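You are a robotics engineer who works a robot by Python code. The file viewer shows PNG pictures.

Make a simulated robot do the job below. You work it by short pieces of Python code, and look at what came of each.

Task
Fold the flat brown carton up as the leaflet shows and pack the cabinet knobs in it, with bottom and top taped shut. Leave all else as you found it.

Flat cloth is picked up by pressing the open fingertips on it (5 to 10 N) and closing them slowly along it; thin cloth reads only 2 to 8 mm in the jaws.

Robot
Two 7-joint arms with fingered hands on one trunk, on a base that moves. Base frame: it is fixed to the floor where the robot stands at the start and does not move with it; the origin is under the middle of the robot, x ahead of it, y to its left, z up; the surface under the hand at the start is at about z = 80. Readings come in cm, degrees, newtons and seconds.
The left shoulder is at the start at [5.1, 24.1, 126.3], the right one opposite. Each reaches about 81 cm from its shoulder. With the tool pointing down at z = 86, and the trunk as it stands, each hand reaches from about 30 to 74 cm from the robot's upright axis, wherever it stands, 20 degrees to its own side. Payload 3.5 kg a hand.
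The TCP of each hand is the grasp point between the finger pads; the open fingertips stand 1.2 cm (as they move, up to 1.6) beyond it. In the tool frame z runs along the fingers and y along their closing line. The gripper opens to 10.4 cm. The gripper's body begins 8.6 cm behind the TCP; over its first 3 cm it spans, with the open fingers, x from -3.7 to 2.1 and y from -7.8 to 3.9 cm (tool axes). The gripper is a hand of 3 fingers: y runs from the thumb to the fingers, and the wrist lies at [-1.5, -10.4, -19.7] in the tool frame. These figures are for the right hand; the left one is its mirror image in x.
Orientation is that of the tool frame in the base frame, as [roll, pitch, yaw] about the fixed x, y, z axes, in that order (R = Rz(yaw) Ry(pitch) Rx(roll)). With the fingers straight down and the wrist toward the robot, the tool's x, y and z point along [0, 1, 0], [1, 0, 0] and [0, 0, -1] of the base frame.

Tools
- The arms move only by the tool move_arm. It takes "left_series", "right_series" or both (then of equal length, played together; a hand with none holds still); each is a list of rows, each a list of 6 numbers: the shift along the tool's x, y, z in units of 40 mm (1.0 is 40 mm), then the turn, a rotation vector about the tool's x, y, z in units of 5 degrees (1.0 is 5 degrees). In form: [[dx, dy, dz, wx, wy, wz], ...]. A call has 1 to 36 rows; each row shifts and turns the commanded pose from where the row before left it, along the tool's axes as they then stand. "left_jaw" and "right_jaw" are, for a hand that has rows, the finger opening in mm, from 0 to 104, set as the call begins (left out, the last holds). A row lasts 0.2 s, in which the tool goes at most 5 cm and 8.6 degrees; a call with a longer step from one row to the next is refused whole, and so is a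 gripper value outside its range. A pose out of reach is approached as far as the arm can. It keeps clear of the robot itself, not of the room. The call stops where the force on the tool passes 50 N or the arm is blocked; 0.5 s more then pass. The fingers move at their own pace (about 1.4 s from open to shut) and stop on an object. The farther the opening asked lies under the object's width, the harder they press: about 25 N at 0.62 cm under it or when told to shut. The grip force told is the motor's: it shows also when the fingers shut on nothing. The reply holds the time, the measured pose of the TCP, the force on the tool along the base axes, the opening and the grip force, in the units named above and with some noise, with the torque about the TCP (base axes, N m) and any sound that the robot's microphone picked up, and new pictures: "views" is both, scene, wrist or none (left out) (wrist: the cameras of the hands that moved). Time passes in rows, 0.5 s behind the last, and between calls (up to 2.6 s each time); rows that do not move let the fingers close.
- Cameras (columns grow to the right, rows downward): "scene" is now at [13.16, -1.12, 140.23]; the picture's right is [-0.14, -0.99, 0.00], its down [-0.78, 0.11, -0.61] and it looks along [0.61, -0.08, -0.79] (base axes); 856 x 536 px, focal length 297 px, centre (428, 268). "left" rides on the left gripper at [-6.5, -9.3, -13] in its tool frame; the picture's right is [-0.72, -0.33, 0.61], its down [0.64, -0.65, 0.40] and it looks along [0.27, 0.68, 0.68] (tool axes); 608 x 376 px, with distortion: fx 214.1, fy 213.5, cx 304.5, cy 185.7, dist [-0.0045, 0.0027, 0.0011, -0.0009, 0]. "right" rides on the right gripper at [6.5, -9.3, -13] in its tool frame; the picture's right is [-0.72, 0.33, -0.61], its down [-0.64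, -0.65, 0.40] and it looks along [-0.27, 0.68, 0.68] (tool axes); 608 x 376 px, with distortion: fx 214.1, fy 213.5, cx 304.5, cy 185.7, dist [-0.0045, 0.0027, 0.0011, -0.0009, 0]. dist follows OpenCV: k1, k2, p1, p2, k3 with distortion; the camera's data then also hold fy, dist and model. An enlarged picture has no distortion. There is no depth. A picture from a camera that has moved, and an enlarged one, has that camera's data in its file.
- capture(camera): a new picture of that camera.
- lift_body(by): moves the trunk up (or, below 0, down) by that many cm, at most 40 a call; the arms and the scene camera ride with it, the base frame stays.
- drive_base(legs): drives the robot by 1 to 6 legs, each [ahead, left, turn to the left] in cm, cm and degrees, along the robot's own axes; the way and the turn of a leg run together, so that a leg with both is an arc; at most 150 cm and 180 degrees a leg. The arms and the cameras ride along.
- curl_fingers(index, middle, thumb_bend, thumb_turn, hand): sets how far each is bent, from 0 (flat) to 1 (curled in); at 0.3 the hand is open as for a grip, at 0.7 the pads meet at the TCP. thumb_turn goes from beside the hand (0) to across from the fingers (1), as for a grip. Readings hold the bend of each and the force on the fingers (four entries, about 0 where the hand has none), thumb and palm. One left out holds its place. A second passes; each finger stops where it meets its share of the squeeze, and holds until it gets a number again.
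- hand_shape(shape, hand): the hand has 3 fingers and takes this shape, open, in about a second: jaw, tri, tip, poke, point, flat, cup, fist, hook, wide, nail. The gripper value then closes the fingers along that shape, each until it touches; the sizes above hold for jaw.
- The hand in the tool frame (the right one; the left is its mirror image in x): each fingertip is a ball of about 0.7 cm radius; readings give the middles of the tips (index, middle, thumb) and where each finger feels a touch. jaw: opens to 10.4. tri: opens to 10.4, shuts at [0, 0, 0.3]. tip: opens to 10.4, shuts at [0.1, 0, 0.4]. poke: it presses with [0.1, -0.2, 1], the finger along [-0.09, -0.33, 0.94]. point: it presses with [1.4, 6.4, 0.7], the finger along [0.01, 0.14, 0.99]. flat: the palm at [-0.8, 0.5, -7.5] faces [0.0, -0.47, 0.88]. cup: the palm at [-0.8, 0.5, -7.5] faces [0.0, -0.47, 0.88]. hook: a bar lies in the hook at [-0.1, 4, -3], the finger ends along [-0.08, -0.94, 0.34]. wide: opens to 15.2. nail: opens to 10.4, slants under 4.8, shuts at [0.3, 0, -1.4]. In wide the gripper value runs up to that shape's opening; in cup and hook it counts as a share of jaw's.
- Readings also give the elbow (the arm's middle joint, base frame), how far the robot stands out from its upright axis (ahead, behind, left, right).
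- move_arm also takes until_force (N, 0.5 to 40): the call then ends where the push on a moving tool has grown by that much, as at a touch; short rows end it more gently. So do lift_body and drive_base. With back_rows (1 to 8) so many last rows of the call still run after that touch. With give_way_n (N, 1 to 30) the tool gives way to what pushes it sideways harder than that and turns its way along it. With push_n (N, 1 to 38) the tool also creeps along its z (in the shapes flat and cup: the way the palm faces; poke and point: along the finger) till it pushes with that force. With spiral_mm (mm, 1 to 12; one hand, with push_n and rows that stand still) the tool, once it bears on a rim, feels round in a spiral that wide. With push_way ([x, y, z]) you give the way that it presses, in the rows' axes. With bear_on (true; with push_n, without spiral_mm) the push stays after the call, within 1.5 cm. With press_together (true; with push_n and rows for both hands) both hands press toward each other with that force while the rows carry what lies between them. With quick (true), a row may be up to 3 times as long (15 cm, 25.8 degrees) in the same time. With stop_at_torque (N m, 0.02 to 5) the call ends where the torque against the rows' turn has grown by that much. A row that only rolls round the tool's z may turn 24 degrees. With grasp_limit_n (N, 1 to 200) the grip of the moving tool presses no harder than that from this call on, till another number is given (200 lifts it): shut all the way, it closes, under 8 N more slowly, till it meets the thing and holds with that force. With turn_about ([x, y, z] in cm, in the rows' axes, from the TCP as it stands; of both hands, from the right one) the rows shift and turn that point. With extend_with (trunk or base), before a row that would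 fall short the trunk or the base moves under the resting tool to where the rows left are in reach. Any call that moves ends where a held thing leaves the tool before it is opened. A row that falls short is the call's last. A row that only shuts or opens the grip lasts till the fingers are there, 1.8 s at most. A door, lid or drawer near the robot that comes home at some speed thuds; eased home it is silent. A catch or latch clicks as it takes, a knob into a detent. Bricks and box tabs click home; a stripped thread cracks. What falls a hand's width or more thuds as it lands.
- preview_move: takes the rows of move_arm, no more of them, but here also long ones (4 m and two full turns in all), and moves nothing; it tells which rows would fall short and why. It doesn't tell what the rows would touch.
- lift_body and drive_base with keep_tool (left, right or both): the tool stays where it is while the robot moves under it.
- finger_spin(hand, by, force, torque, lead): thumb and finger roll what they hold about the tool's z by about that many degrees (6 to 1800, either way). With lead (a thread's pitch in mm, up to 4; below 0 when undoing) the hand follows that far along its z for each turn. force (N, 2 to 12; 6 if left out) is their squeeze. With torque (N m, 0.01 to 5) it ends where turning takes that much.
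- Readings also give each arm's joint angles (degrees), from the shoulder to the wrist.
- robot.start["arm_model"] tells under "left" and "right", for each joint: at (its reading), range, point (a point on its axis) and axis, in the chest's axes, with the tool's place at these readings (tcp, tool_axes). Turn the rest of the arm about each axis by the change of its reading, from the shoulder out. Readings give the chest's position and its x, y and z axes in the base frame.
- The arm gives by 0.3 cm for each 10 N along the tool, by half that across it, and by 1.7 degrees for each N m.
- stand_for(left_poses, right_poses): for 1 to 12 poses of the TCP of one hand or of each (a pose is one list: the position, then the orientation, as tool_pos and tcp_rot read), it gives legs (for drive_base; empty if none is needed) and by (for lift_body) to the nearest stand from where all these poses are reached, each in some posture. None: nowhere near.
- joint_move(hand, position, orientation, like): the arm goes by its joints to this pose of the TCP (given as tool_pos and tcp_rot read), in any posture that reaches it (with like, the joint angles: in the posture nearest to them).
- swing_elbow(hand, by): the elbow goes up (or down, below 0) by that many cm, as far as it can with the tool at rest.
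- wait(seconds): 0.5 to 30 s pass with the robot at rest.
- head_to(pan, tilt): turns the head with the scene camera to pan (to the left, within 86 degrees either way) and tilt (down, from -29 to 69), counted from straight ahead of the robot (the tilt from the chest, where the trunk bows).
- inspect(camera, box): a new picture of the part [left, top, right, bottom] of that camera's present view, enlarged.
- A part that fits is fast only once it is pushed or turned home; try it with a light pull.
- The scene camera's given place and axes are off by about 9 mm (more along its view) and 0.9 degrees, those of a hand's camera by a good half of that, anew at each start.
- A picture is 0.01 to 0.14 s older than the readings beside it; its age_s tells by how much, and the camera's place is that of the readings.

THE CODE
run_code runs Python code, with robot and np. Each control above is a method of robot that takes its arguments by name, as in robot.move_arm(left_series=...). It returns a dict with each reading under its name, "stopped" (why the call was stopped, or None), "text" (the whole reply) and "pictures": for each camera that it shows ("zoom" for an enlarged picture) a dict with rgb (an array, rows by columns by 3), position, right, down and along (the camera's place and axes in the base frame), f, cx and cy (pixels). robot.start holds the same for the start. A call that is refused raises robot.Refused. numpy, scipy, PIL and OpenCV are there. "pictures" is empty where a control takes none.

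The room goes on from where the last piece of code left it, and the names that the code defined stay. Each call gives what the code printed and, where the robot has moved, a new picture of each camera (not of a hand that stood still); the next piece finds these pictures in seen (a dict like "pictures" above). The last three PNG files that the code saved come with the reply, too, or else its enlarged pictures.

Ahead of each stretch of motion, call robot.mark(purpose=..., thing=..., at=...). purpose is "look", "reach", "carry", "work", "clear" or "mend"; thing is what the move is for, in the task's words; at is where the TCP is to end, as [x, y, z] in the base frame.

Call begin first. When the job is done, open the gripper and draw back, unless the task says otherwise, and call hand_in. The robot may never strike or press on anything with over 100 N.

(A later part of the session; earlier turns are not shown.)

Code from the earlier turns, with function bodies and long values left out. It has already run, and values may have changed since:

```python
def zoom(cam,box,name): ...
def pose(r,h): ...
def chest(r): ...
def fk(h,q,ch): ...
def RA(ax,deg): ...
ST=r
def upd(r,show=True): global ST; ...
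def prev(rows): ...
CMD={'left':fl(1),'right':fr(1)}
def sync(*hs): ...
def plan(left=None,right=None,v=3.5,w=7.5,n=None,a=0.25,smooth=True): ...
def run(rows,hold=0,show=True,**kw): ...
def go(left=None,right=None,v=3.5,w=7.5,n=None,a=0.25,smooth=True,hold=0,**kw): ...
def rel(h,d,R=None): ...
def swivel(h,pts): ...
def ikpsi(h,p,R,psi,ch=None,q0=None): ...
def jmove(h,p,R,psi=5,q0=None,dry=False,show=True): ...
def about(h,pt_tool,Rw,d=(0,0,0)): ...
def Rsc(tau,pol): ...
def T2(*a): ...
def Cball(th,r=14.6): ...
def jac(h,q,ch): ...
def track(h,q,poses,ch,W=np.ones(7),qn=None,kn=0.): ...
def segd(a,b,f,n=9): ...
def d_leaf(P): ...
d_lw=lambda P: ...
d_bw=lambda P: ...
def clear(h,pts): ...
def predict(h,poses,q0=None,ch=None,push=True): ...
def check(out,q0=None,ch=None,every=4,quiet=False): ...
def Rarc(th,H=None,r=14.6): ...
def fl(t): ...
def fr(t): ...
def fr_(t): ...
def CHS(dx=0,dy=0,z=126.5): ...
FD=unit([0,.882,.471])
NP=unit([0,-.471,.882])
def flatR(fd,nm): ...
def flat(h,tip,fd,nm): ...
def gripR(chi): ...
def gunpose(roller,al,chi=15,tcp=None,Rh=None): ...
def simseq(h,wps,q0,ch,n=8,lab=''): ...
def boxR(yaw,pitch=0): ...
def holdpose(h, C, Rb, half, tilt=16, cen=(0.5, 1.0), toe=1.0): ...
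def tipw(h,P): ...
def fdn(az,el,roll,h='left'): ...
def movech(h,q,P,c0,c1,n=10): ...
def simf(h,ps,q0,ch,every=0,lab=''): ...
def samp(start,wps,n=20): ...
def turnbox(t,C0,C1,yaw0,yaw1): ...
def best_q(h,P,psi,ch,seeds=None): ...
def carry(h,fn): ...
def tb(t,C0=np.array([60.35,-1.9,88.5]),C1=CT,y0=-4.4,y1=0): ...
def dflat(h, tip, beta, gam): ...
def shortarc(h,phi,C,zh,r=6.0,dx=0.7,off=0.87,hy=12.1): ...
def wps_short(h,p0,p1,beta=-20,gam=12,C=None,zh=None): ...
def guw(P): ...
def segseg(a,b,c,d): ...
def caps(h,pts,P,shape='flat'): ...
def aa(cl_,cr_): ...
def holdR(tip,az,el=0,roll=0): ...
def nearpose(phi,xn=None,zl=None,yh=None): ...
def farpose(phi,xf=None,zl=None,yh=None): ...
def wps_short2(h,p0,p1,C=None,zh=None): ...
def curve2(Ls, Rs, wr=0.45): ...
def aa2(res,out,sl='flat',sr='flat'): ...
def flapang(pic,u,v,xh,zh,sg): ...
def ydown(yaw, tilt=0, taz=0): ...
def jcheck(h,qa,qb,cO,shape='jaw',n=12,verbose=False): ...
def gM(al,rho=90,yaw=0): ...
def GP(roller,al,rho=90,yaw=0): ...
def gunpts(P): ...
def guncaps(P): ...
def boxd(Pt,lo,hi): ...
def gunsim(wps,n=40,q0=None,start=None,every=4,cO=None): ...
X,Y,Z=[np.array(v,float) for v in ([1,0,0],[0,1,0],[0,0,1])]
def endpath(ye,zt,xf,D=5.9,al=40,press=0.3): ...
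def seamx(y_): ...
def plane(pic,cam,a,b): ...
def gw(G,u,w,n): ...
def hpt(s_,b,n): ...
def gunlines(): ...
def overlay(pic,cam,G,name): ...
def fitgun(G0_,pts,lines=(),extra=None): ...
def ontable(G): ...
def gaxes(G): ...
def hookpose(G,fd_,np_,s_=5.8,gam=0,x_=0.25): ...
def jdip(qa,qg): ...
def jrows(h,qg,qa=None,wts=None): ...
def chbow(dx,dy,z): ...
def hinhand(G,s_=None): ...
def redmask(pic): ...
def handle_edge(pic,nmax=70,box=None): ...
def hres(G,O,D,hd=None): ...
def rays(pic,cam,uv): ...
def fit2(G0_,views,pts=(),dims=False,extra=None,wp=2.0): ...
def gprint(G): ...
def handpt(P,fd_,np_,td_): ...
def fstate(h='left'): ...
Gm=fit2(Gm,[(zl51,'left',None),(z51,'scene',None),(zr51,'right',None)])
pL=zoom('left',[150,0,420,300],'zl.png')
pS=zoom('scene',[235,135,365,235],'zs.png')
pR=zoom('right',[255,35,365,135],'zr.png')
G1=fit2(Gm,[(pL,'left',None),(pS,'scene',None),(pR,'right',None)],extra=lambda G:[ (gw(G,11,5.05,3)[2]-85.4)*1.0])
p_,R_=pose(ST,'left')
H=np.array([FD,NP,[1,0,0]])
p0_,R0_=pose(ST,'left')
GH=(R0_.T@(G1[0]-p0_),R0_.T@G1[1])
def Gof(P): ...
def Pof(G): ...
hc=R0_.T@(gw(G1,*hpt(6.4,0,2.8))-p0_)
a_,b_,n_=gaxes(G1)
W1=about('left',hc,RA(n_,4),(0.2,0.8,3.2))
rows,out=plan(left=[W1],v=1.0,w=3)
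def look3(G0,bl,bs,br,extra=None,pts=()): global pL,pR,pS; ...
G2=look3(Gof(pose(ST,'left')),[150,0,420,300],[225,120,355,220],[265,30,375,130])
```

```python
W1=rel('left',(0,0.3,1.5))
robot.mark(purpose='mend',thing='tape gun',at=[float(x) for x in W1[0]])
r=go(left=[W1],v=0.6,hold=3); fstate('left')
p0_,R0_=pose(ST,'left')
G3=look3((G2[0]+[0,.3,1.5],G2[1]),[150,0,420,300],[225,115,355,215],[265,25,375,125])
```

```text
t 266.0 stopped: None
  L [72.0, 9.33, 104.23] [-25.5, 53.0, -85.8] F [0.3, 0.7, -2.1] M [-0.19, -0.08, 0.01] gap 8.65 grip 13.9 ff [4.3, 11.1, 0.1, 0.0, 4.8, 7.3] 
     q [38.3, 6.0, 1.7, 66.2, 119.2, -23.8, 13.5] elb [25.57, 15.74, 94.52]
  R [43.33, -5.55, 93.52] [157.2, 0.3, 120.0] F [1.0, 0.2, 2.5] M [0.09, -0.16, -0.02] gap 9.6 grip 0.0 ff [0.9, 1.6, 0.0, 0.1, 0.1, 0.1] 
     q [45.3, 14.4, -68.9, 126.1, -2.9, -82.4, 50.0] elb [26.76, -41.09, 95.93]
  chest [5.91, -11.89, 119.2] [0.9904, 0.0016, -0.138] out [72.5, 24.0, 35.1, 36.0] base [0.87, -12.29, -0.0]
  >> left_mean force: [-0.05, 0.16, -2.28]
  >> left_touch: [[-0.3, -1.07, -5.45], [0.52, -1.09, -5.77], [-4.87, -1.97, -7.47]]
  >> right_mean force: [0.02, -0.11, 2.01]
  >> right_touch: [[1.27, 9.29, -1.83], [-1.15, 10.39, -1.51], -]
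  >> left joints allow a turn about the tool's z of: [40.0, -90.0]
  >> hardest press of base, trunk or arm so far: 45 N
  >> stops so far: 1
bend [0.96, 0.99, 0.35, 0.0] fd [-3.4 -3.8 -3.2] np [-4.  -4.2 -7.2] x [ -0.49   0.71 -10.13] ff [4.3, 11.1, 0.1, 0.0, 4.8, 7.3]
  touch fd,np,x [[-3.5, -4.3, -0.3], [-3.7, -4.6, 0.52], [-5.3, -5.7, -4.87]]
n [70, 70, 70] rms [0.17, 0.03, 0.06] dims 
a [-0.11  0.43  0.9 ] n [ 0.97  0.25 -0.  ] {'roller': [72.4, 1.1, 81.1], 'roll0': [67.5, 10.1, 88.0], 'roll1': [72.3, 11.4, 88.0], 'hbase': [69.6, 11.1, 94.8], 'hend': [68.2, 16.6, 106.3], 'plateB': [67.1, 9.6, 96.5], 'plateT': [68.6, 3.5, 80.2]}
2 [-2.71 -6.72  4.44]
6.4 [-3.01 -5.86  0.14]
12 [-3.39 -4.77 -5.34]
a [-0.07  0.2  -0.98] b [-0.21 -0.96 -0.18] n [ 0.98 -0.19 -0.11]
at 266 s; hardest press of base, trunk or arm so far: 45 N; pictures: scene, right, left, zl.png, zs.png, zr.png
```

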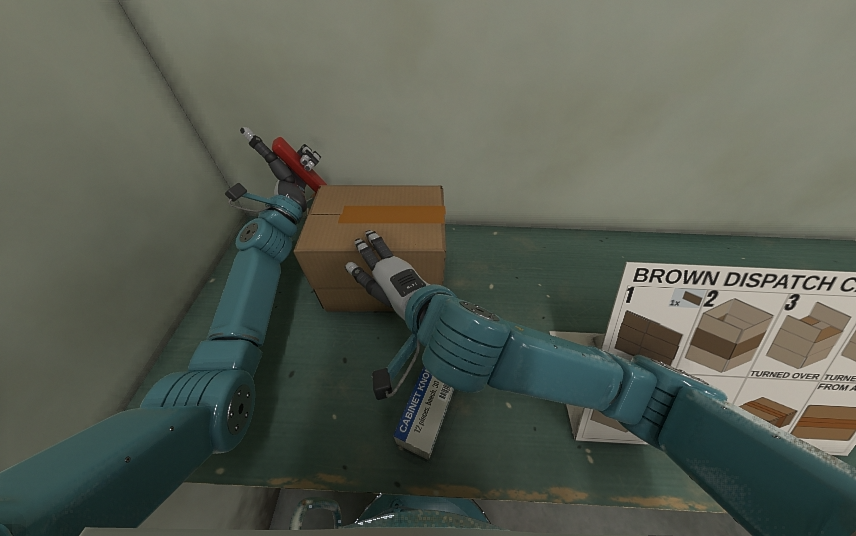

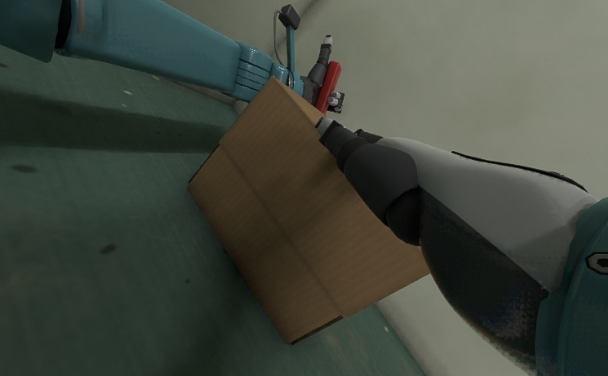

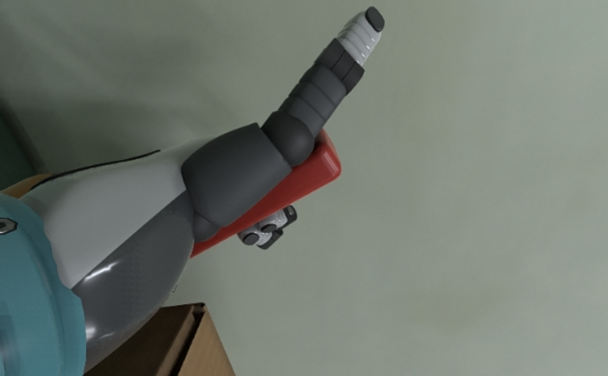

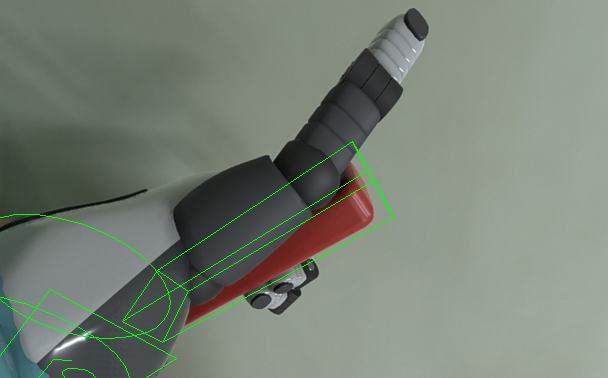

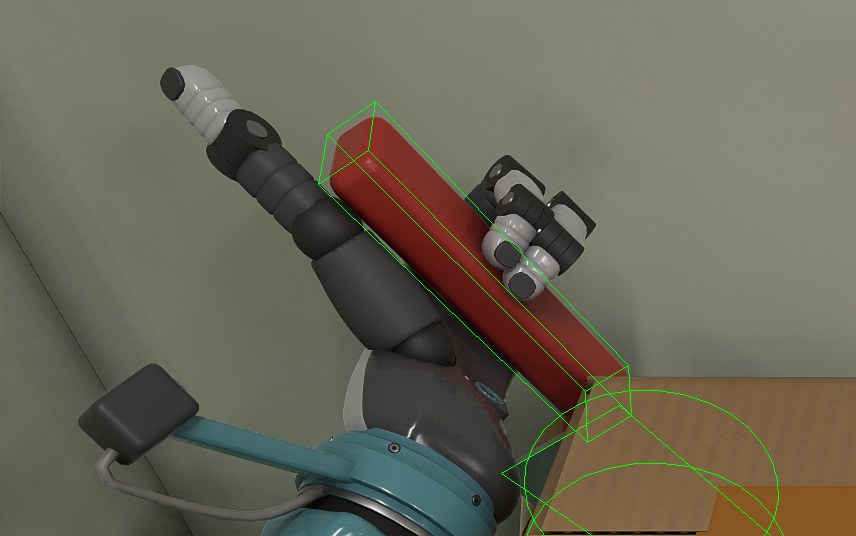

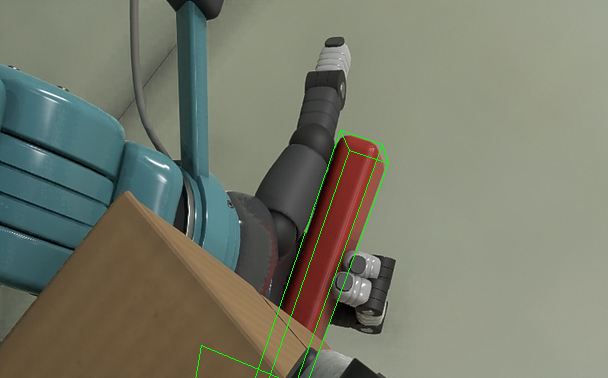

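```python
r=robot.curl_fingers(hand='left',index=1.0); upd(r); fstate('left')
```

```text
t 267.0 stopped: None
  L [71.98, 9.32, 104.24] [-25.5, 52.9, -85.7] F [0.9, 0.1, -1.8] M [-0.25, -0.08, 0.02] gap 8.44 grip 22.4 ff [12.8, 12.4, 0.0, 0.0, 8.5, 10.6] 
     q [38.3, 5.9, 1.9, 66.1, 119.2, -23.9, 13.3] elb [25.26, 15.26, 94.73]
  R [43.3, -5.56, 93.56] [156.9, 0.4, 119.9] F [0.2, 0.1, 2.8] M [0.09, -0.19, -0.03] gap 0.0 grip 0.0 ff [0.6, 2.2, 0.2, 0.0, 0.1, 0.1] 
     q [45.2, 14.4, -69.0, 126.2, -3.1, -82.3, 50.0] elb [26.76, -41.09, 95.93]
  chest [5.89, -11.9, 119.2] [0.9904, 0.0016, -0.1379] out [72.5, 24.0, 35.1, 36.0] base [0.87, -12.29, -0.0]
  >> left_mean force: [0.26, -0.27, -2.11]
  >> left_touch: [[-0.39, -0.92, -5.59], [0.44, -1.14, -5.81], [-4.81, -1.88, -7.46]]
  >> right_mean force: [-0.4, -0.65, 2.76]
  >> right_touch: [[1.26, 9.37, -1.89], [-1.1, 10.37, -1.31], -]
  >> hardest press of base, trunk or arm so far: 45 N
  >> stops so far: 1
bend [0.97, 0.99, 0.35, 0.0] fd [-3.3 -3.8 -3. ] np [-4.1 -4.2 -6.6] x [ -0.57   0.71 -10.22] ff [12.8, 12.4, 0.0, 0.0, 8.5, 10.6]
  touch fd,np,x [[-3.4, -4.5, -0.39], [-3.7, -4.6, 0.44], [-5.2, -5.7, -4.81]]
at 267 s; hardest press of base, trunk or arm so far: 45 N; pictures: scene, right
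```

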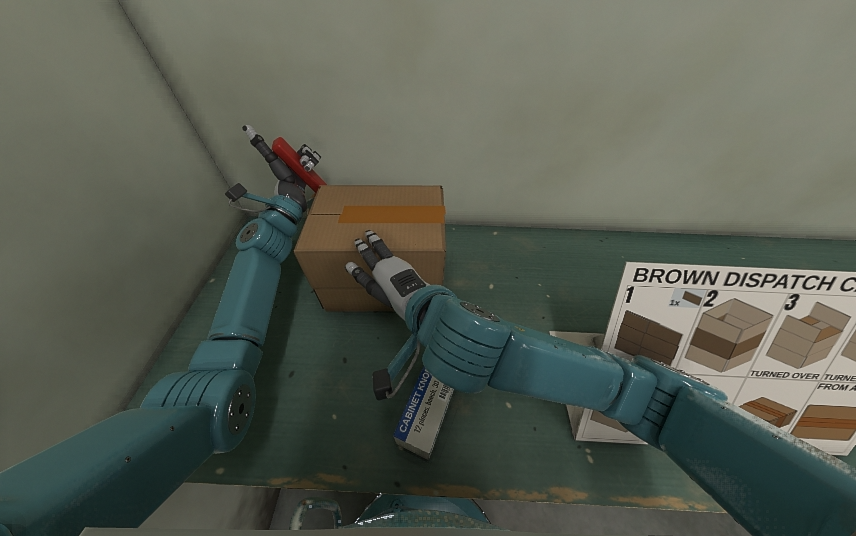

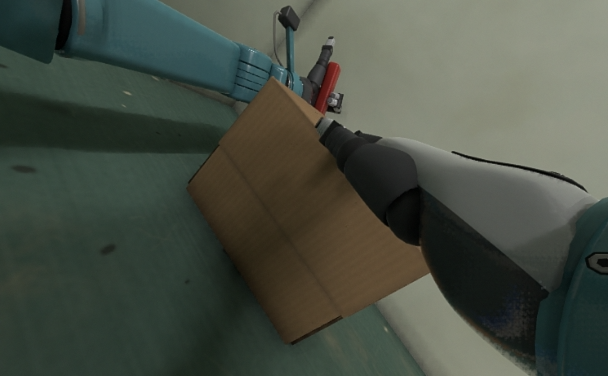

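```python
sync()
p0_,R0_=pose(ST,'left')
GH=(R0_.T@(G3[0]-p0_),R0_.T@G3[1])
def Gt(roller,al,yaw=1.9,lean=0):
    a=np.radians(al); M=RA(Z,yaw)@RA(Y,lean)@np.array([[0,np.sin(a),np.cos(a)],[0,-np.cos(a),np.sin(a)],[1,0,0]]).T
    return (np.array(roller,float)-M[:,2]*3.0,M)
def Gpar(G):
    M=G[1]; n_=M[:,2]; yaw=np.degrees(np.arctan2(n_[1],n_[0])); lean=-np.degrees(np.arcsin(n_[2])); u_=(RA(Z,yaw)@RA(Y,lean)).T@M[:,1]
    return np.round(gw(G,0,0,3),2),round(np.degrees(np.arctan2(u_[2],-u_[1])),1),round(yaw,1),round(lean,1)
print(Gpar(G3))
def PT(roller,al,yaw=1.9,lean=0): return Pof(Gt(roller,al,yaw,lean))
sx=lambda y:56.9-0.033*y
wl=[PT([71.5,8,84],108,14),PT([69,15,90],95,10),PT([62,15.5,94],86,5),PT([sx(12),12.5,94.2],82)]
wt=[PT([sx(11),10.9,94.2],82),PT([sx(11),10.9,98.7],82),PT([sx(9),9,99.9],80),PT([sx(0),0,99.9],72),PT([sx(-13),-13.5,99.9],48),PT([sx(-16),-15.8,98.4],42),PT([sx(-16),-15.8,92.7],42),PT([sx(-16),-15.4,92.7],62)]
for z in (119.2,126,132,138):
    ch=chbow(0.87,-12,z); print('z',z,'shoulder',np.round(fk('left',np.array(ST['left_joint angles']),ch)[2][1],1))
    q0=ikpsi('left',*CMD['left'],8,ch)[0] if z>120 else np.array(ST['left_joint angles'])
    q1=simseq('left',[CMD['left']]+wl,q0,ch,lab='lift')
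    q2=simseq('left',[wl[-1]]+wt,q1,ch,lab='tape')
```

```text
(array([72.35,  1.12, 81.13]), np.float64(120.6), np.float64(14.6), np.float64(0.2))
z 119.2 shoulder [  7.7  12.  118.9]
  lift l [ 72.4  11.1 108.3] [ 45  30 -25  74 121  -8  32] psi 41 elb [26.  25.8 99.2] wr [ 53.5  21.3 102. ] 
  lift l [ 71.1  12.6 114.3] [ 71  53 -64  82 126  -1  51] psi 77 elb [ 26.4  34.5 111.1] wr [ 52.8  25.1 111.5] 
  lift l [ 64.2   9.1 117.6] [ 110   64 -109  102  143    8   47] psi 99 elb [ 23.4  37.9 121.4] wr [ 47.   23.5 117.2] 
  lift l [ 58.4   4.4 117.3] [ 128   63 -128  117  155   17   37] psi 107 elb [ 22.1  38.  125.1] wr [ 42.   19.6 118. ] 
  lift clear {'lwall': -5.3, 'leaf': 46.9, 'bwall': 18.4, 'bench': 8.1} maxerr 0.0 0.0
  tape l [ 58.4   2.8 117.3] [ 128   60 -129  118  156   20   36] psi 109 elb [ 23.2  37.1 125.8] wr [ 42.1  18.  118. ] 
  tape l [ 58.4   2.8 121.8] [ 140   58 -135  117  163   18   38] psi 112 elb [ 22.2  36.5 129.4] wr [ 42.1  18.  122.5] 
  tape l [ 58.5   0.1 122.7] [ 146   50 -141  118  163   21   44] psi 120 elb [ 23.3  33.8 133.1] wr [ 42.1  15.3 123.9] 
  tape l [ 58.9 -12.  121.2] [ 153   15 -147  114  164   33   62] psi 150 elb [ 26.5  18.4 141.8] wr [ 42.    2.1 125.1] ERR 3.1 6.8
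  tape l [ 59.6 -33.1 114.5] [ 164  -23 -147   85  164   12   87] psi -175 elb [ 20.8  -1.2 142.8] wr [ 41.5 -17.1 132.7] ERR 13.3 17.2
  tape l [ 59.7 -36.8 110.8] [ 164  -23 -147   80  164   10   76] psi -175 elb [ 20.9  -1.2 142.8] wr [ 42.1 -17.7 135. ] ERR 19.3 23.2
  tape l [ 59.7 -36.8 105.1] [ 159  -23 -147   84  164   19   75] psi -178 elb [ 22.7  -1.2 141.7] wr [ 42.7 -17.2 130.5] ERR 21.2 26.0
  tape l [ 59.6 -30.9 111.6] [ 159  -23 -147   94  164   34  102] psi -178 elb [ 22.7  -1.2 141.7] wr [ 40.9 -15.6 126.2] ERR 15.1 21.7
  tape clear {'lwall': -5.2, 'leaf': 22.4, 'bwall': 27.5, 'bench': 31.8} maxerr 23.0 27.0
z 126 shoulder [  6.1  12.  125.8]
  lift l [ 72.4  11.1 108.3] [ 43  22 -23  56 155 -19 -10] psi 35 elb [ 25.7  22.4 105.1] wr [ 53.5  21.3 102. ] 
  lift l [ 71.1  12.6 114.3] [ 56  43 -49  71 154  -9   9] psi 65 elb [ 25.4  31.1 112.3] wr [ 52.8  25.1 111.4] 
  lift l [ 64.2   9.1 117.6] [ 73  60 -76  95 157   3  17] psi 86 elb [ 22.5  36.8 119.8] wr [ 47.   23.5 117.2] 
  lift l [ 58.4   4.4 117.3] [ 83  64 -90 111 162  14  12] psi 92 elb [ 21.4  38.  122.4] wr [ 42.   19.6 118. ] 
  lift clear {'lwall': -5.3, 'leaf': 47.1, 'bwall': 18.4, 'bench': 9.7} maxerr 0.0 0.0
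  tape l [ 58.4   2.8 117.3] [ 84  62 -92 112 163  17  12] psi 93 elb [ 22.4  37.4 122.6] wr [ 42.1  18.  118. ] 
  tape l [ 58.4   2.8 121.8] [ 107   62 -111  114  163   18   22] psi 101 elb [ 22.6  37.4 128.1] wr [ 42.1  18.  122.5] 
  tape l [ 58.5   0.1 122.7] [ 118   55 -122  115  163   23   28] psi 108 elb [ 24.4  35.4 131.8] wr [ 42.1  15.3 123.9] 
  tape l [ 58.9 -12.  121.2] [ 136   17 -146  111  164   40   55] psi 144 elb [ 29.8  19.6 143.2] wr [ 42.5   2.9 124.6] ERR 0.6 2.4
  tape l [ 59.6 -33.1 114.5] [ 153  -23 -147   84  164   22   88] psi 180 elb [ 22.5  -1.2 147.6] wr [ 41.8 -17.2 135.2] ERR 18.1 24.1
  tape l [ 59.7 -36.8 110.8] [ 152  -23 -147   79  164   18   77] psi 179 elb [ 23.   -1.2 147.2] wr [ 42.7 -17.7 136.2] ERR 21.5 25.8
  tape l [ 59.7 -36.8 105.1] [ 148  -23 -147   80  164   27   86] psi 176 elb [ 24.5  -1.2 146. ] wr [ 43.2 -17.7 133.3] ERR 26.8 33.4
  tape l [ 59.6 -30.9 111.6] [ 136  -23 -147   88  164   40   73] psi 168 elb [ 28.3  -1.2 141.7] wr [ 41.7 -16.6 122.6] ERR 11.8 21.9
  tape clear {'lwall': -5.2, 'leaf': 19.5, 'bwall': 26.8, 'bench': 31.8} maxerr 26.8 33.4
z 132 shoulder [  4.9  12.1 131.9]
  lift l [ 72.4  11.1 108.3] [ 95  10   1   2 147 -83 -56] psi 178 elb [ 34.5  17.3 135.5] wr [ 62.1  22.1 134.2] ERR 44.8 73.5
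  lift l [ 71.1  12.6 114.3] [ 170  -23  -47    2   97  -81 -172] psi -72 elb [  9.2  -1.7 158.6] wr [ 16.4 -11.3 183.8] ERR 87.4 81.3
  lift l [ 64.2   9.1 117.6] [ 170  -23  -42    2  101  -86 -172] psi -77 elb [  9.   -1.5 158.7] wr [ 16.4 -11.2 183.9] ERR 80.7 89.8
  lift l [ 58.4   4.4 117.3] [ 170  -23  -38    2  105  -93 -172] psi -81 elb [  8.9  -1.3 158.8] wr [ 16.3 -11.2 183.9] ERR 75.6 94.1
  lift clear {'lwall': 9.5, 'leaf': 46.2, 'bwall': 9.9, 'bench': 11.5} maxerr 91.2 163.9
  tape l [ 58.4   2.8 117.3] [ 170  -23  -35    2  106 -101 -172] psi -84 elb [  8.8  -1.3 158.8] wr [ 16.3 -11.2 183.9] ERR 73.3 94.8
  tape l [ 58.4   2.8 121.8] [ 170  -23  -36    2  105 -110 -172] psi -83 elb [  8.8  -1.3 158.8] wr [ 16.3 -11.2 183.9] ERR 66.9 93.7
  tape l [ 58.5   0.1 122.7] [ 170  -23  -40    2   99 -115 -172] psi -79 elb [  9.   -1.4 158.7] wr [ 16.4 -11.2 183.9] ERR 61.4 92.3
  tape l [ 58.9 -12.  121.2] [ 170  -23  -47    2   92 -115 -172] psi -72 elb [  9.2  -1.7 158.6] wr [ 16.4 -11.3 183.8] ERR 56.8 94.3
  tape l [ 59.6 -33.1 114.5] [ 170  -23  -53    2   85 -107 -172] psi -66 elb [  9.4  -1.8 158.4] wr [ 16.5 -11.4 183.8] ERR 65.0 108.7
  tape l [ 59.7 -36.8 110.8] [ 170  -23  -53    2   85  -94 -172] psi -66 elb [  9.4  -1.8 158.4] wr [ 16.5 -11.4 183.8] ERR 72.2 113.4
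  tape l [ 59.7 -36.8 105.1] [ 170  -23  -46    2   91  -88 -172] psi -73 elb [  9.1  -1.6 158.6] wr [ 16.4 -11.3 183.8] ERR 79.0 114.6
  tape l [ 59.6 -30.9 111.6] [ 170  -23  -37    2  100  -90 -172] psi -83 elb [  8.9  -1.3 158.8] wr [ 16.3 -11.2 183.9] ERR 73.3 103.6
  tape clear {'lwall': 22.2, 'leaf': 59.5, 'bwall': 53.9, 'bench': 47.6} maxerr 79.0 115.6
z 138 shoulder [  3.9  12.  137.9]
  lift l [ 72.4  11.1 108.3] [ 47   7   0  17 147 -47 -30] psi 6 elb [ 27.3  15.7 119. ] wr [ 50.5  19.  103.8] ERR 4.5 3.1
  lift l [ 71.1  12.6 114.3] [ 46  17 -11  35 128 -36  -8] psi 22 elb [ 26.3  20.4 119.3] wr [ 52.8  25.1 111.4] 
  lift l [ 64.2   9.1 117.6] [ 35  37 -32  76 116 -17  24] psi 52 elb [ 19.6  29.  118.3] wr [ 47.   23.5 117.2] 
  lift l [ 58.4   4.4 117.3] [ 44  52 -61  94 112   4  42] psi 78 elb [ 18.8  34.2 123.6] wr [ 42.   19.6 118. ] 
  lift clear {'lwall': -1.4, 'leaf': 46.4, 'bwall': 19.2, 'bench': 15.0} maxerr 7.3 4.0
  tape l [ 58.4   2.8 117.3] [ 50  52 -70  95 118   9  38] psi 82 elb [ 20.1  34.  124.7] wr [ 42.1  18.  118. ] 
  tape l [ 58.4   2.8 121.8] [ 64  56 -83 100 134  13  32] psi 89 elb [ 21.2  35.4 129.3] wr [ 42.1  18.  122.5] 
  tape l [ 58.5   0.1 122.7] [ 74  53 -93 102 145  19  24] psi 93 elb [ 23.2  34.5 131.5] wr [ 42.1  15.3 123.9] 
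  tape l [ 58.9 -12.  121.2] [  88   32 -111  100  163   36   14] psi 103 elb [ 30.7  25.9 135.2] wr [ 42.6   2.9 124.6] 
  tape l [ 59.6 -33.1 114.5] [ 43 -23 -36  59 163  43 -92] psi 9 elb [ 23.4  -1.3 119. ] wr [ 43.9 -20.  123.1] ERR 1.9 1.5
  tape l [ 59.7 -36.8 110.8] [ 56 -23 -55  36 164  39 -71] psi 35 elb [ 26.8  -1.9 123.7] wr [ 45.8 -22.  120. ] ERR 6.7 5.7
  tape l [ 59.7 -36.8 105.1] [ 56 -23 -64  31 163  34 -59] psi 43 elb [ 26.3  -2.1 123.2] wr [ 44.8 -21.9 116.2] ERR 5.6 4.0
  tape l [ 59.6 -30.9 111.6] [ 42 -12 -50  61 164  31 -65] psi 26 elb [ 24.3   3.8 117.1] wr [ 43.2 -16.9 117.6] ERR 0.3 1.6
  tape clear {'lwall': -2.7, 'leaf': 10.6, 'bwall': 23.7, 'bench': 28.4} maxerr 8.7 26.7
at 267 s; hardest press of base, trunk or arm so far: 45 N; pictures: none, as the robot has not moved
```

```python
def sols(h,P,ch,psi,seeds):
    o=[]
    for q0 in seeds:
        q,e,ea,pts=ikpsi(h,P[0],P[1],psi,ch,q0)
        if e<.2 and ea<.5 and not any(np.abs(q-x[0]).max()<5 for x in o): o.append((q,pts))
    return o
seeds=[[40,5,0,80,-20,-40,100],[40,5,0,80,20,40,-100],[40,5,0,80,120,-30,0],[40,5,0,80,-90,30,150],[40,5,0,80,-90,-30,0],[40,5,0,80,90,30,0]]
for z in (119.2,128,136):
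    ch=chbow(0.87,-12,z); print('z',z)
    for P in [CMD['left']]+wl+wt:
        for psi in (10,):
            print('  ',np.round(P[0],0),[ (np.round(q).astype(int).tolist(),round(swivel('left',pts)),np.round(pts[3]).astype(int).tolist()) for q,pts in sols('left',P,ch,psi,seeds)])
```

```text
z 119.2
   [ 72.   9. 104.] [([40, 15, -13, 65, -26, 17, 172], 23, [25, 19, 96]), ([39, 9, -3, 66, -52, 22, -171], 10, [25, 17, 95]), ([39, 9, -3, 66, 128, -22, 9], 10, [25, 17, 95]), ([42, 23, -28, 66, -164, -16, -38], 38, [26, 22, 97])]
   [ 72.  11. 108.] [([41, 12, 1, 74, 84, -27, 46], 10, [26, 19, 96]), ([41, 12, 1, 74, -96, 27, -134], 10, [26, 19, 96]), ([48, 34, -33, 74, -13, 5, 172], 49, [26, 27, 101]), ([49, 35, -37, 74, -164, -5, -34], 52, [26, 28, 101])]
   [ 71.  13. 114.] [([47, 17, 5, 82, 65, -45, 61], 10, [28, 21, 99]), ([47, 17, 5, 82, -115, 45, -119], 10, [28, 21, 99]), ([72, 53, -65, 82, 5, 1, 172], 78, [26, 35, 111])]
   [ 64.   9. 118.] [([44, 17, 6, 102, 56, -61, 70], 10, [27, 21, 98]), ([44, 17, 6, 102, -124, 61, -110], 10, [27, 21, 98]), ([102, 64, -98, 102, 164, 6, 22], 95, [23, 38, 120])]
   [ 58.   4. 117.] [([39, 15, 5, 117, 51, -69, 76], 10, [25, 20, 96]), ([39, 15, 5, 117, -129, 69, -104], 10, [25, 20, 96]), ([119, 65, -118, 117, 164, 16, 24], 102, [22, 38, 123])]
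   [ 58.   3. 117.] [([39, 14, 3, 118, 48, -68, 78], 10, [25, 19, 95]), ([39, 14, 3, 118, -132, 68, -102], 10, [25, 19, 95]), ([120, 63, -120, 118, 164, 19, 26], 104, [23, 38, 124])]
   [ 58.   3. 122.] [([47, 15, 2, 117, 48, -74, 83], 10, [28, 20, 98]), ([47, 15, 2, 117, -132, 74, -97], 10, [28, 20, 98]), ([138, 59, -133, 117, 164, 17, 35], 110, [22, 37, 129])]
   [ 59.   0. 123.] [([50, 12, -2, 118, 43, -76, 85], 10, [30, 18, 99]), ([50, 12, -2, 118, -137, 76, -95], 10, [30, 18, 99]), ([144, 51, -139, 117, 164, 21, 41], 118, [23, 34, 132])]
   [ 59. -12. 121.] [([54, -3, -16, 114, 21, -79, 85], 10, [31, 10, 100]), ([54, -3, -16, 114, -159, 79, -95], 10, [31, 10, 100])]
   [ 60. -33. 114.] [([67, -23, -41, 78, -2, -75, 91], 25, [32, -1, 107])]
   [ 60. -37. 111.] [([76, -23, -55, 65, 5, -71, 101], 43, [33, -2, 111])]
   [ 60. -37. 105.] [([67, -23, -55, 65, -3, -66, 101], 37, [32, -2, 107])]
   [ 60. -31. 112.] [([51, -22, -35, 88, -6, -63, 90], 10, [28, -1, 101])]
z 128
   [ 72.   9. 104.] [([51, 6, -5, 18, -22, 47, 153], 10, [30, 15, 109]), ([51, 6, -5, 18, 158, -47, -27], 10, [30, 15, 109]), ([52, 11, -38, 20, -164, -46, -35], 43, [29, 16, 110])]
   [ 72.  11. 108.] [([42, 11, -1, 49, 122, -30, 1], 10, [26, 18, 106]), ([42, 5, 12, 51, -76, 35, -172], -4, [26, 15, 106]), ([43, 16, -13, 49, -37, 26, 172], 24, [26, 20, 107]), ([48, 26, -42, 49, -164, -23, -37], 53, [27, 24, 109])]
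   [ 71.  13. 114.] [([42, 15, 4, 67, 81, -38, 36], 10, [26, 20, 107]), ([42, 15, 4, 67, -99, 38, -143], 10, [26, 20, 107]), ([54, 41, -50, 67, -10, 11, 172], 65, [25, 30, 114]), ([58, 43, -59, 67, -164, -11, -29], 72, [26, 31, 115])]
   [ 64.   9. 118.] [([34, 15, 6, 93, 63, -52, 55], 10, [23, 20, 104]), ([34, 15, 6, 93, -117, 52, -125], 10, [23, 20, 104])]
   [ 58.   4. 117.] [([26, 12, 5, 109, 55, -57, 61], 10, [19, 19, 102]), ([26, 12, 5, 109, -125, 57, -119], 10, [19, 19, 102])]
   [ 58.   3. 117.] [([26, 11, 3, 110, 52, -56, 63], 10, [19, 18, 102]), ([26, 11, 3, 110, -128, 56, -117], 10, [19, 18, 102]), ([72, 61, -81, 109, 164, 15, 6], 88, [22, 37, 122])]
   [ 58.   3. 122.] [([32, 12, 2, 112, 50, -61, 70], 10, [22, 19, 103]), ([32, 12, 2, 112, -130, 61, -110], 10, [22, 19, 103]), ([93, 62, -99, 112, 164, 16, 16], 96, [22, 37, 127])]
   [ 59.   0. 123.] [([34, 11, -2, 113, 44, -63, 74], 10, [23, 18, 104]), ([34, 11, -2, 113, -136, 63, -106], 10, [23, 18, 104]), ([105, 57, -112, 113, 164, 22, 21], 102, [24, 36, 130])]
   [ 59. -12. 121.] [([39, 0, -18, 110, 22, -64, 80], 10, [25, 11, 105]), ([39, 0, -18, 110, -158, 64, -100], 10, [25, 11, 105])]
   [ 60. -33. 114.] [([53, -23, -40, 72, -9, -62, 88], 17, [27, -1, 112])]
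   [ 60. -37. 111.] [([64, -23, -57, 57, -2, -58, 103], 38, [30, -2, 116])]
   [ 60. -37. 105.] [([59, -23, -59, 52, -7, -51, 107], 37, [28, -2, 114])]
   [ 60. -31. 112.] [([42, -18, -37, 79, -8, -48, 92], 10, [25, 1, 107])]
z 136
   [ 72.   9. 104.] []
   [ 72.  11. 108.] []
   [ 71.  13. 114.] [([44, 14, 2, 44, 106, -38, 5], 10, [26, 19, 116]), ([43, 11, 8, 46, -82, 40, -172], 4, [26, 18, 115]), ([46, 24, -26, 43, -36, 29, 172], 39, [26, 23, 117]), ([54, 32, -60, 45, -164, -26, -34], 71, [26, 26, 121])]
   [ 64.   9. 118.] [([29, 13, 6, 80, 74, -44, 36], 10, [20, 19, 111]), ([29, 13, 5, 80, -106, 44, -144], 10, [20, 19, 111]), ([45, 47, -52, 80, -17, 7, 172], 71, [21, 32, 121]), ([49, 49, -59, 80, -164, -7, -37], 76, [21, 33, 122])]
   [ 58.   4. 117.] [([19, 11, 4, 98, 64, -48, 45], 10, [16, 18, 109]), ([19, 11, 4, 98, -116, 48, -135], 10, [16, 18, 109])]
   [ 58.   3. 117.] [([19, 10, 2, 98, 61, -46, 47], 10, [16, 17, 108]), ([19, 10, 2, 98, -119, 46, -133], 10, [16, 17, 108])]
   [ 58.   3. 122.] [([23, 11, 2, 103, 56, -51, 56], 10, [17, 18, 109]), ([23, 11, 2, 103, -124, 51, -124], 10, [17, 18, 109]), ([57, 56, -70, 103, 164, 11, -2], 82, [20, 36, 126])]
   [ 59.   0. 123.] [([25, 10, -2, 105, 49, -51, 61], 10, [18, 17, 110]), ([24, 10, -2, 105, -131, 51, -119], 10, [18, 17, 109]), ([67, 54, -81, 105, 164, 17, 1], 86, [23, 35, 128])]
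   [ 59. -12. 121.] [([29, 1, -19, 102, 24, -49, 74], 10, [20, 12, 110]), ([29, 1, -19, 102, -156, 49, -106], 10, [20, 12, 110])]
   [ 60. -33. 114.] [([45, -23, -39, 63, -14, -48, 90], 12, [24, -1, 118])]
   [ 60. -37. 111.] []
   [ 60. -37. 105.] []
   [ 60. -31. 112.] [([37, -17, -38, 66, -12, -33, 97], 10, [22, 1, 114])]
at 267 s; hardest press of base, trunk or arm so far: 45 N; pictures: none, as the robot has not moved
```

```python
robot.mark(purpose='carry',thing='tape gun',at=[72.0,9.3,113.2])
r=robot.lift_body(by=9,keep_tool='right'); upd(r); sync(); fstate('left')
G4=look3(Gof(pose(ST,'left')),[150,0,420,300],[225,115,365,235],[265,0,405,140])
print(Gpar(G4))
```

```text
t 269.1 stopped: None
  L [71.98, 9.15, 113.19] [-25.6, 53.1, -85.7] F [0.3, -0.6, -4.6] M [-0.02, -0.12, -0.01] gap 8.55 grip 27.5 ff [18.8, 12.6, 0.0, 0.0, 5.1, 18.4] 
     q [42.3, -4.1, 21.4, 56.3, 99.5, -36.3, 13.2] elb [26.11, 10.99, 106.19]
  R [43.31, -5.51, 93.48] [156.9, 0.3, 119.9] F [-0.1, 0.3, 3.8] M [0.17, -0.28, -0.03] gap 9.57 grip 0.1 ff [1.7, 2.2, 0.0, 0.0, 0.0, 0.0] 
     q [36.9, 17.6, -73.7, 112.0, -10.6, -64.3, 56.2] elb [22.16, -42.42, 103.84]
  chest [3.63, -11.96, 128.37] [0.9972, 0.0016, -0.0741] out [72.4, 24.0, 35.1, 36.5] base [0.87, -12.29, -0.0]
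  >> left_touch: [[-0.39, -0.75, -5.57], [0.45, -1.23, -5.92], [-4.85, -1.86, -7.54]]
  >> right_touch: [[1.17, 9.46, -1.97], [-1.13, 10.46, -1.5], -]
  >> hardest press of base, trunk or arm so far: 45 N
  >> stops so far: 1
bend [0.97, 1.0, 0.35, 0.0] fd [-3.4 -3.8 -2.9] np [-4.3 -4.4 -6.9] x [ -0.37   0.68 -10.07] ff [18.8, 12.6, 0.0, 0.0, 5.1, 18.4]
  touch fd,np,x [[-3.3, -4.6, -0.39], [-3.9, -4.6, 0.45], [-5.2, -5.8, -4.85]]
n [70, 70, 70] rms [0.14, 0.16, 0.41] dims 
a [-0.1   0.43  0.9 ] n [0.98 0.21 0.01] {'roller': [72.0, 1.1, 89.8], 'roll0': [67.4, 10.3, 96.7], 'roll1': [72.3, 11.4, 96.7], 'hbase': [69.5, 11.1, 103.5], 'hend': [68.2, 16.6, 115.1], 'plateB': [66.9, 9.7, 105.2], 'plateT': [68.4, 3.7, 88.8]}
2 [-2.75 -7.05  4.53]
6.4 [-3.01 -6.19  0.23]
12 [-3.33 -5.09 -5.25]
a [-0.06  0.2  -0.98] b [-0.16 -0.97 -0.19] n [ 0.99 -0.14 -0.09]
(array([71.97,  1.14, 89.77]), np.float64(120.4), np.float64(11.9), np.float64(-0.5))
at 269 s; hardest press of base, trunk or arm so far: 45 N; pictures: scene, right, left, zl.png, zs.png, zr.png
```

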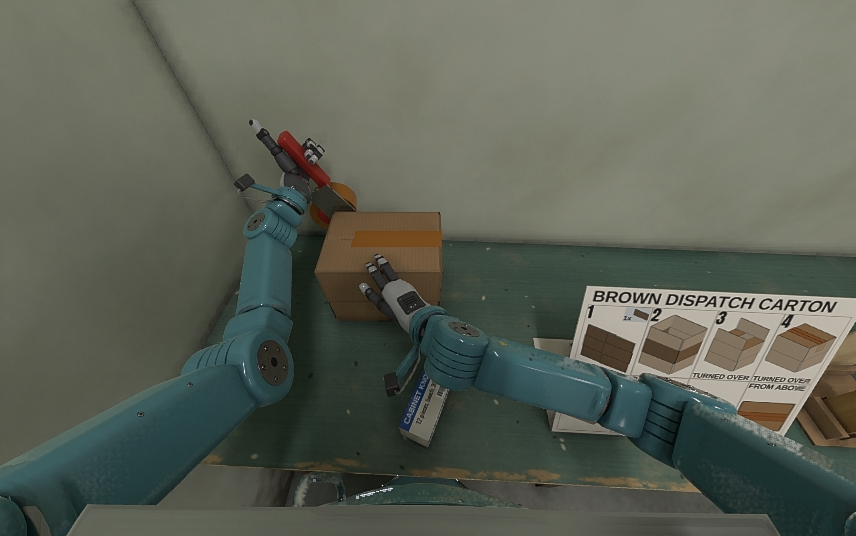

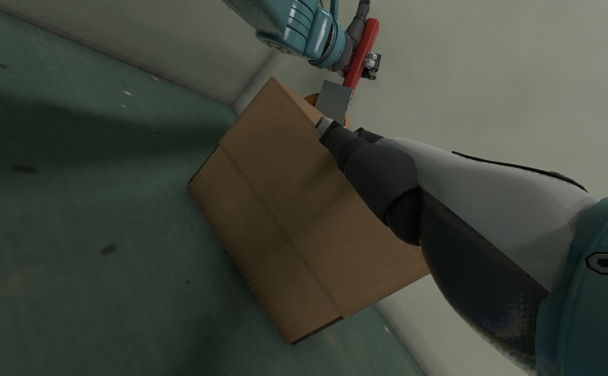

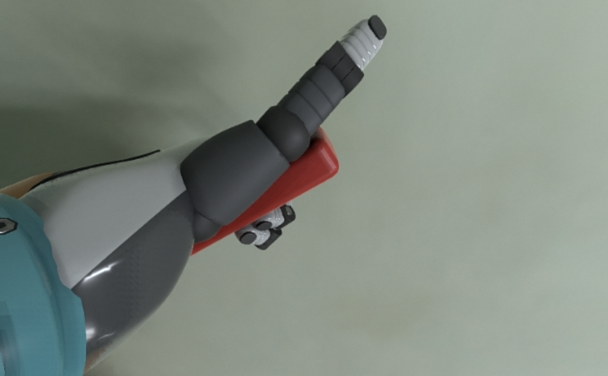

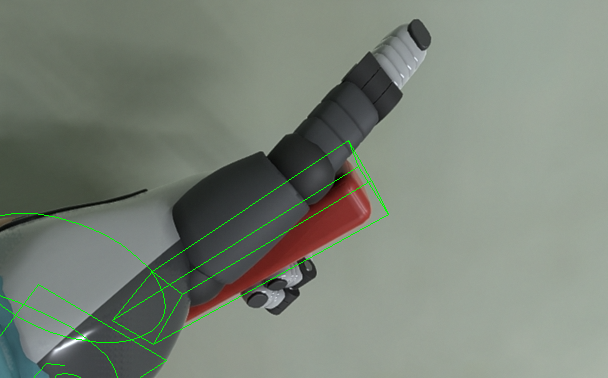

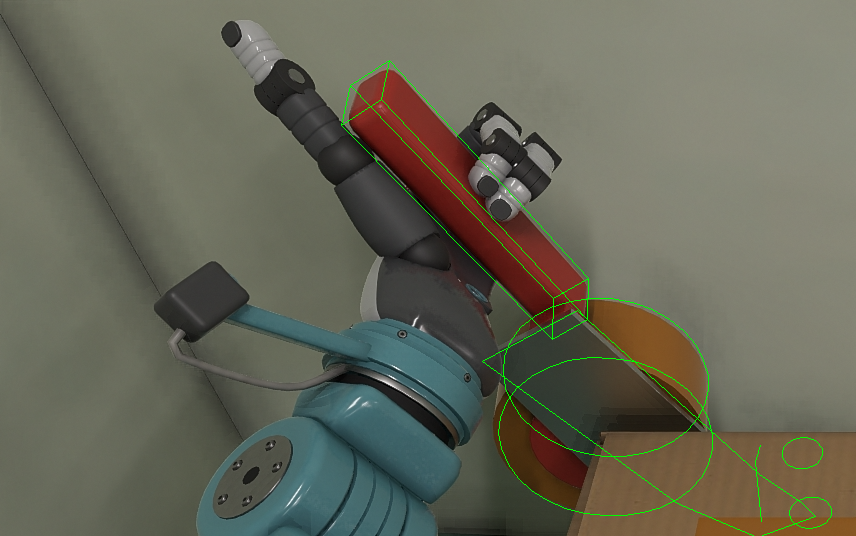

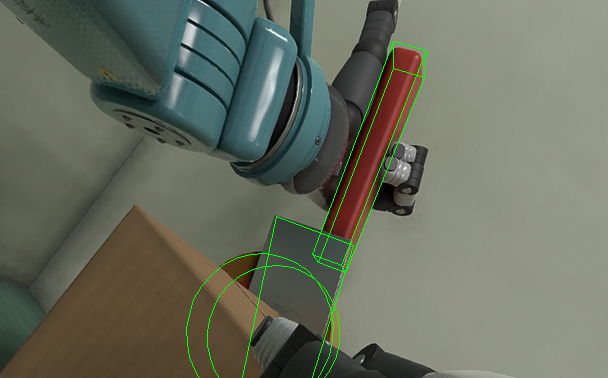

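```python
sync()
p0_,R0_=pose(ST,'left')
GH=(R0_.T@(G4[0]-p0_),R0_.T@G4[1])
BLO=np.array([47.5,-14.8,80]); BHI=np.array([65.8,9.8,98.9])
GPTS=[(u,w,n) for n in (0,5.7) for u,w in [(1.22*np.cos(a),1.22*np.sin(a)) for a in np.linspace(0,6.28,12)]+[(11+5.4*np.cos(a),5.05+5.4*np.sin(a)) for a in np.linspace(0,6.28,24)]+[(u,0.2) for u in (2,4,6,8,10,13,16)]+[(0.84,3.23),(1.37,2.5)]]
def gbox(G): return min(boxd(gw(G,*m),BLO,BHI) for m in GPTS)
def gmin(G): return min(gw(G,*m)[2] for m in GPTS)
wl=[PT([71.5,11,91],101,10),PT([66,16,93],90,6),PT([sx(14),14.5,94.2],84)]
rows,out=plan(left=wl,v=2.5,w=5)
res=check(out,every=2)
print([round(gbox(Gof(P)),1) for P in out['left']])
o=prev(rows)
qg=ikpsi('left',*wl[-1],8,None,[26,12,5,109,55,-57,61])[0]; print(qg)
qa=np.array(ST['left_joint angles'])
for t in np.linspace(0,1,11):
    a,B,pts,_=fk('left',qa+(qg-qa)*t,chest(ST)); G=Gof((a,B)); print(Gpar(G),round(gbox(G),1))
```

```text
l 1 [ 72.7   9.7 113.7] [ 43   1  13  56 103 -32  15] psi -8 elb [ 26.5  13.4 106.3] wr [ 54.   18.7 105.4] 
l 3 [ 73.4  10.6 114.9] [ 44  11   0  58 102 -27  23] psi 9 elb [ 26.8  17.7 107.3] wr [ 54.6  21.  108.6] 
l 5 [ 73.2  11.  115.9] [ 46  20 -11  62  97 -24  35] psi 23 elb [ 26.7  21.7 108.7] wr [ 54.5  22.6 111.9] 
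l 7 [ 69.8  11.1 116.9] [ 43  29 -18  75  87 -24  52] psi 36 elb [ 24.3  26.2 109. ] wr [ 51.6  23.9 114.6] 
l 9 [ 66.2  10.8 117.4] [ 38  36 -20  87  79 -25  63] psi 42 elb [ 21.7  29.1 109. ] wr [ 48.4  24.3 116. ] 
l 11 [ 62.2   9.1 117.6] [ 32  40 -18  98  69 -26  75] psi 45 elb [ 19.2  30.7 108.6] wr [ 44.8  23.2 116.9] 
l 13 [ 59.1   7.3 117.7] [ 28  40 -16 107  60 -29  82] psi 45 elb [ 17.4  31.  107.7] wr [ 41.9  21.7 117.5] 
l 14 [ 58.6   7.  117.7] [ 27  40 -16 108  59 -29  83] psi 45 elb [ 17.2  31.  107.6] wr [ 41.5  21.5 117.5] 
left min clearance {'lwall': 1.9, 'leaf': 43.0, 'bwall': 17.4, 'bench': 18.2} max err 0.0 0.0
[np.float64(1.5), np.float64(2.0), np.float64(2.5), np.float64(2.8), np.float64(2.8), np.float64(2.6), np.float64(2.2), np.float64(3.5), np.float64(4.8), np.float64(5.1), np.float64(5.0), np.float64(4.6), np.float64(4.0), np.float64(3.6), np.float64(3.4)]
every row is in reach
left fingertips at the last pose, as now bent (base frame): [[55.8, 11.8, 118.3], [55.3, 12.0, 117.2], [57.4, 14.5, 127.9]]
[ 24.95  11.65   8.64 108.38  56.85 -55.96  59.2 ]
(array([71.97,  1.3 , 89.77]), np.float64(120.2), np.float64(11.8), np.float64(-0.6)) 1.3
(array([71.1 ,  3.14, 90.46]), np.float64(116.9), np.float64(10.2), np.float64(-2.5)) 1.0
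(array([70.  ,  4.82, 91.05]), np.float64(113.4), np.float64(8.4), np.float64(-3.8)) 0.2
(array([68.72,  6.36, 91.54]), np.float64(109.7), np.float64(6.7), np.float64(-4.6)) 0.0
(array([67.28,  7.78, 91.97]), np.float64(105.9), np.float64(5.0), np.float64(-4.8)) 0.0
(array([65.7 ,  9.11, 92.34]), np.float64(102.0), np.float64(3.6), np.float64(-4.6)) 0.0
(array([64.01, 10.36, 92.68]), np.float64(98.1), np.float64(2.5), np.float64(-4.0)) 0.0
(array([62.22, 11.53, 93.02]), np.float64(94.4), np.float64(1.7), np.float64(-3.2)) 0.4
(array([60.35, 12.61, 93.38]), np.float64(90.7), np.float64(1.3), np.float64(-2.1)) 1.5
(array([58.42, 13.61, 93.77]), np.float64(87.3), np.float64(1.4), np.float64(-1.1)) 2.5
(array([56.44, 14.5 , 94.2 ]), np.float64(84.0), np.float64(1.9), np.float64(0.0)) 3.4
at 269 s; hardest press of base, trunk or arm so far: 45 N; pictures: scene
```

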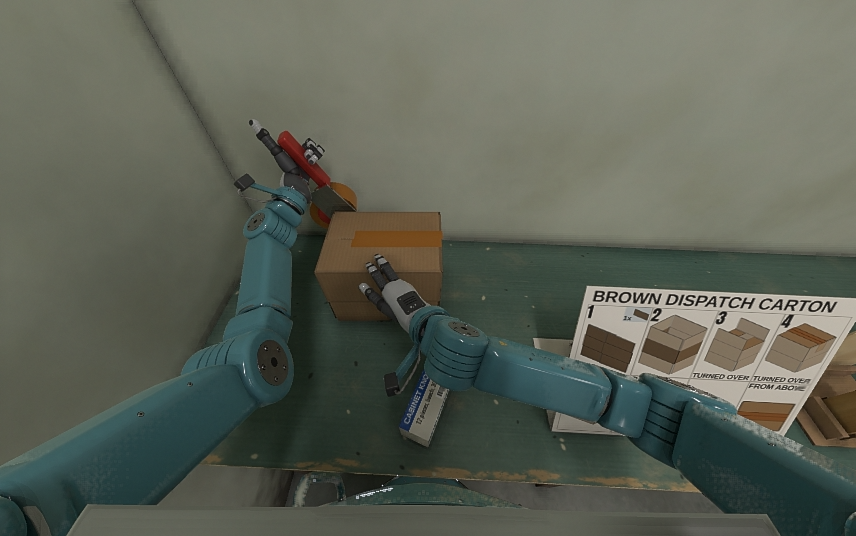

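```python
robot.mark(purpose='carry',thing='tape gun',at=[float(x) for x in wl[-1][0]])
r=go(left=[PT([71.3,13.0,91.5],97,9)],v=2.0,w=5,show=False); sync('left'); print(ST['left_joint angles'],ST['left_elbow'],ST['left_finger forces'])
qg=ikpsi('left',*wl[-1],5,None,[26,12,5,109,55,-57,61])[0]
qa=np.array(ST['left_joint angles']); cl=[]
for t in np.linspace(0,1,11):
    a,B,pts,_=fk('left',qa+(qg-qa)*t,chest(ST)); cl.append(gbox(Gof((a,B))))
print(np.round(cl,1))
if min(cl)>1.2 and not r['stopped']:
    r=jmove('left',*wl[-1],psi=5,q0=qg); fstate('left')
```

```text
[46.6, 13.3, 0.9, 61.4, 82.7, -33.5, 35.9] [27.28, 19.28, 108.55] [16.5, 12.5, 0.1, 0.0, 10.8, 13.9]
[3.  1.9 1.  0.8 0.9 1.1 1.4 1.7 2.2 2.8 3.4]
at 271 s; hardest press of base, trunk or arm so far: 45 N; pictures: scene, right, left
```

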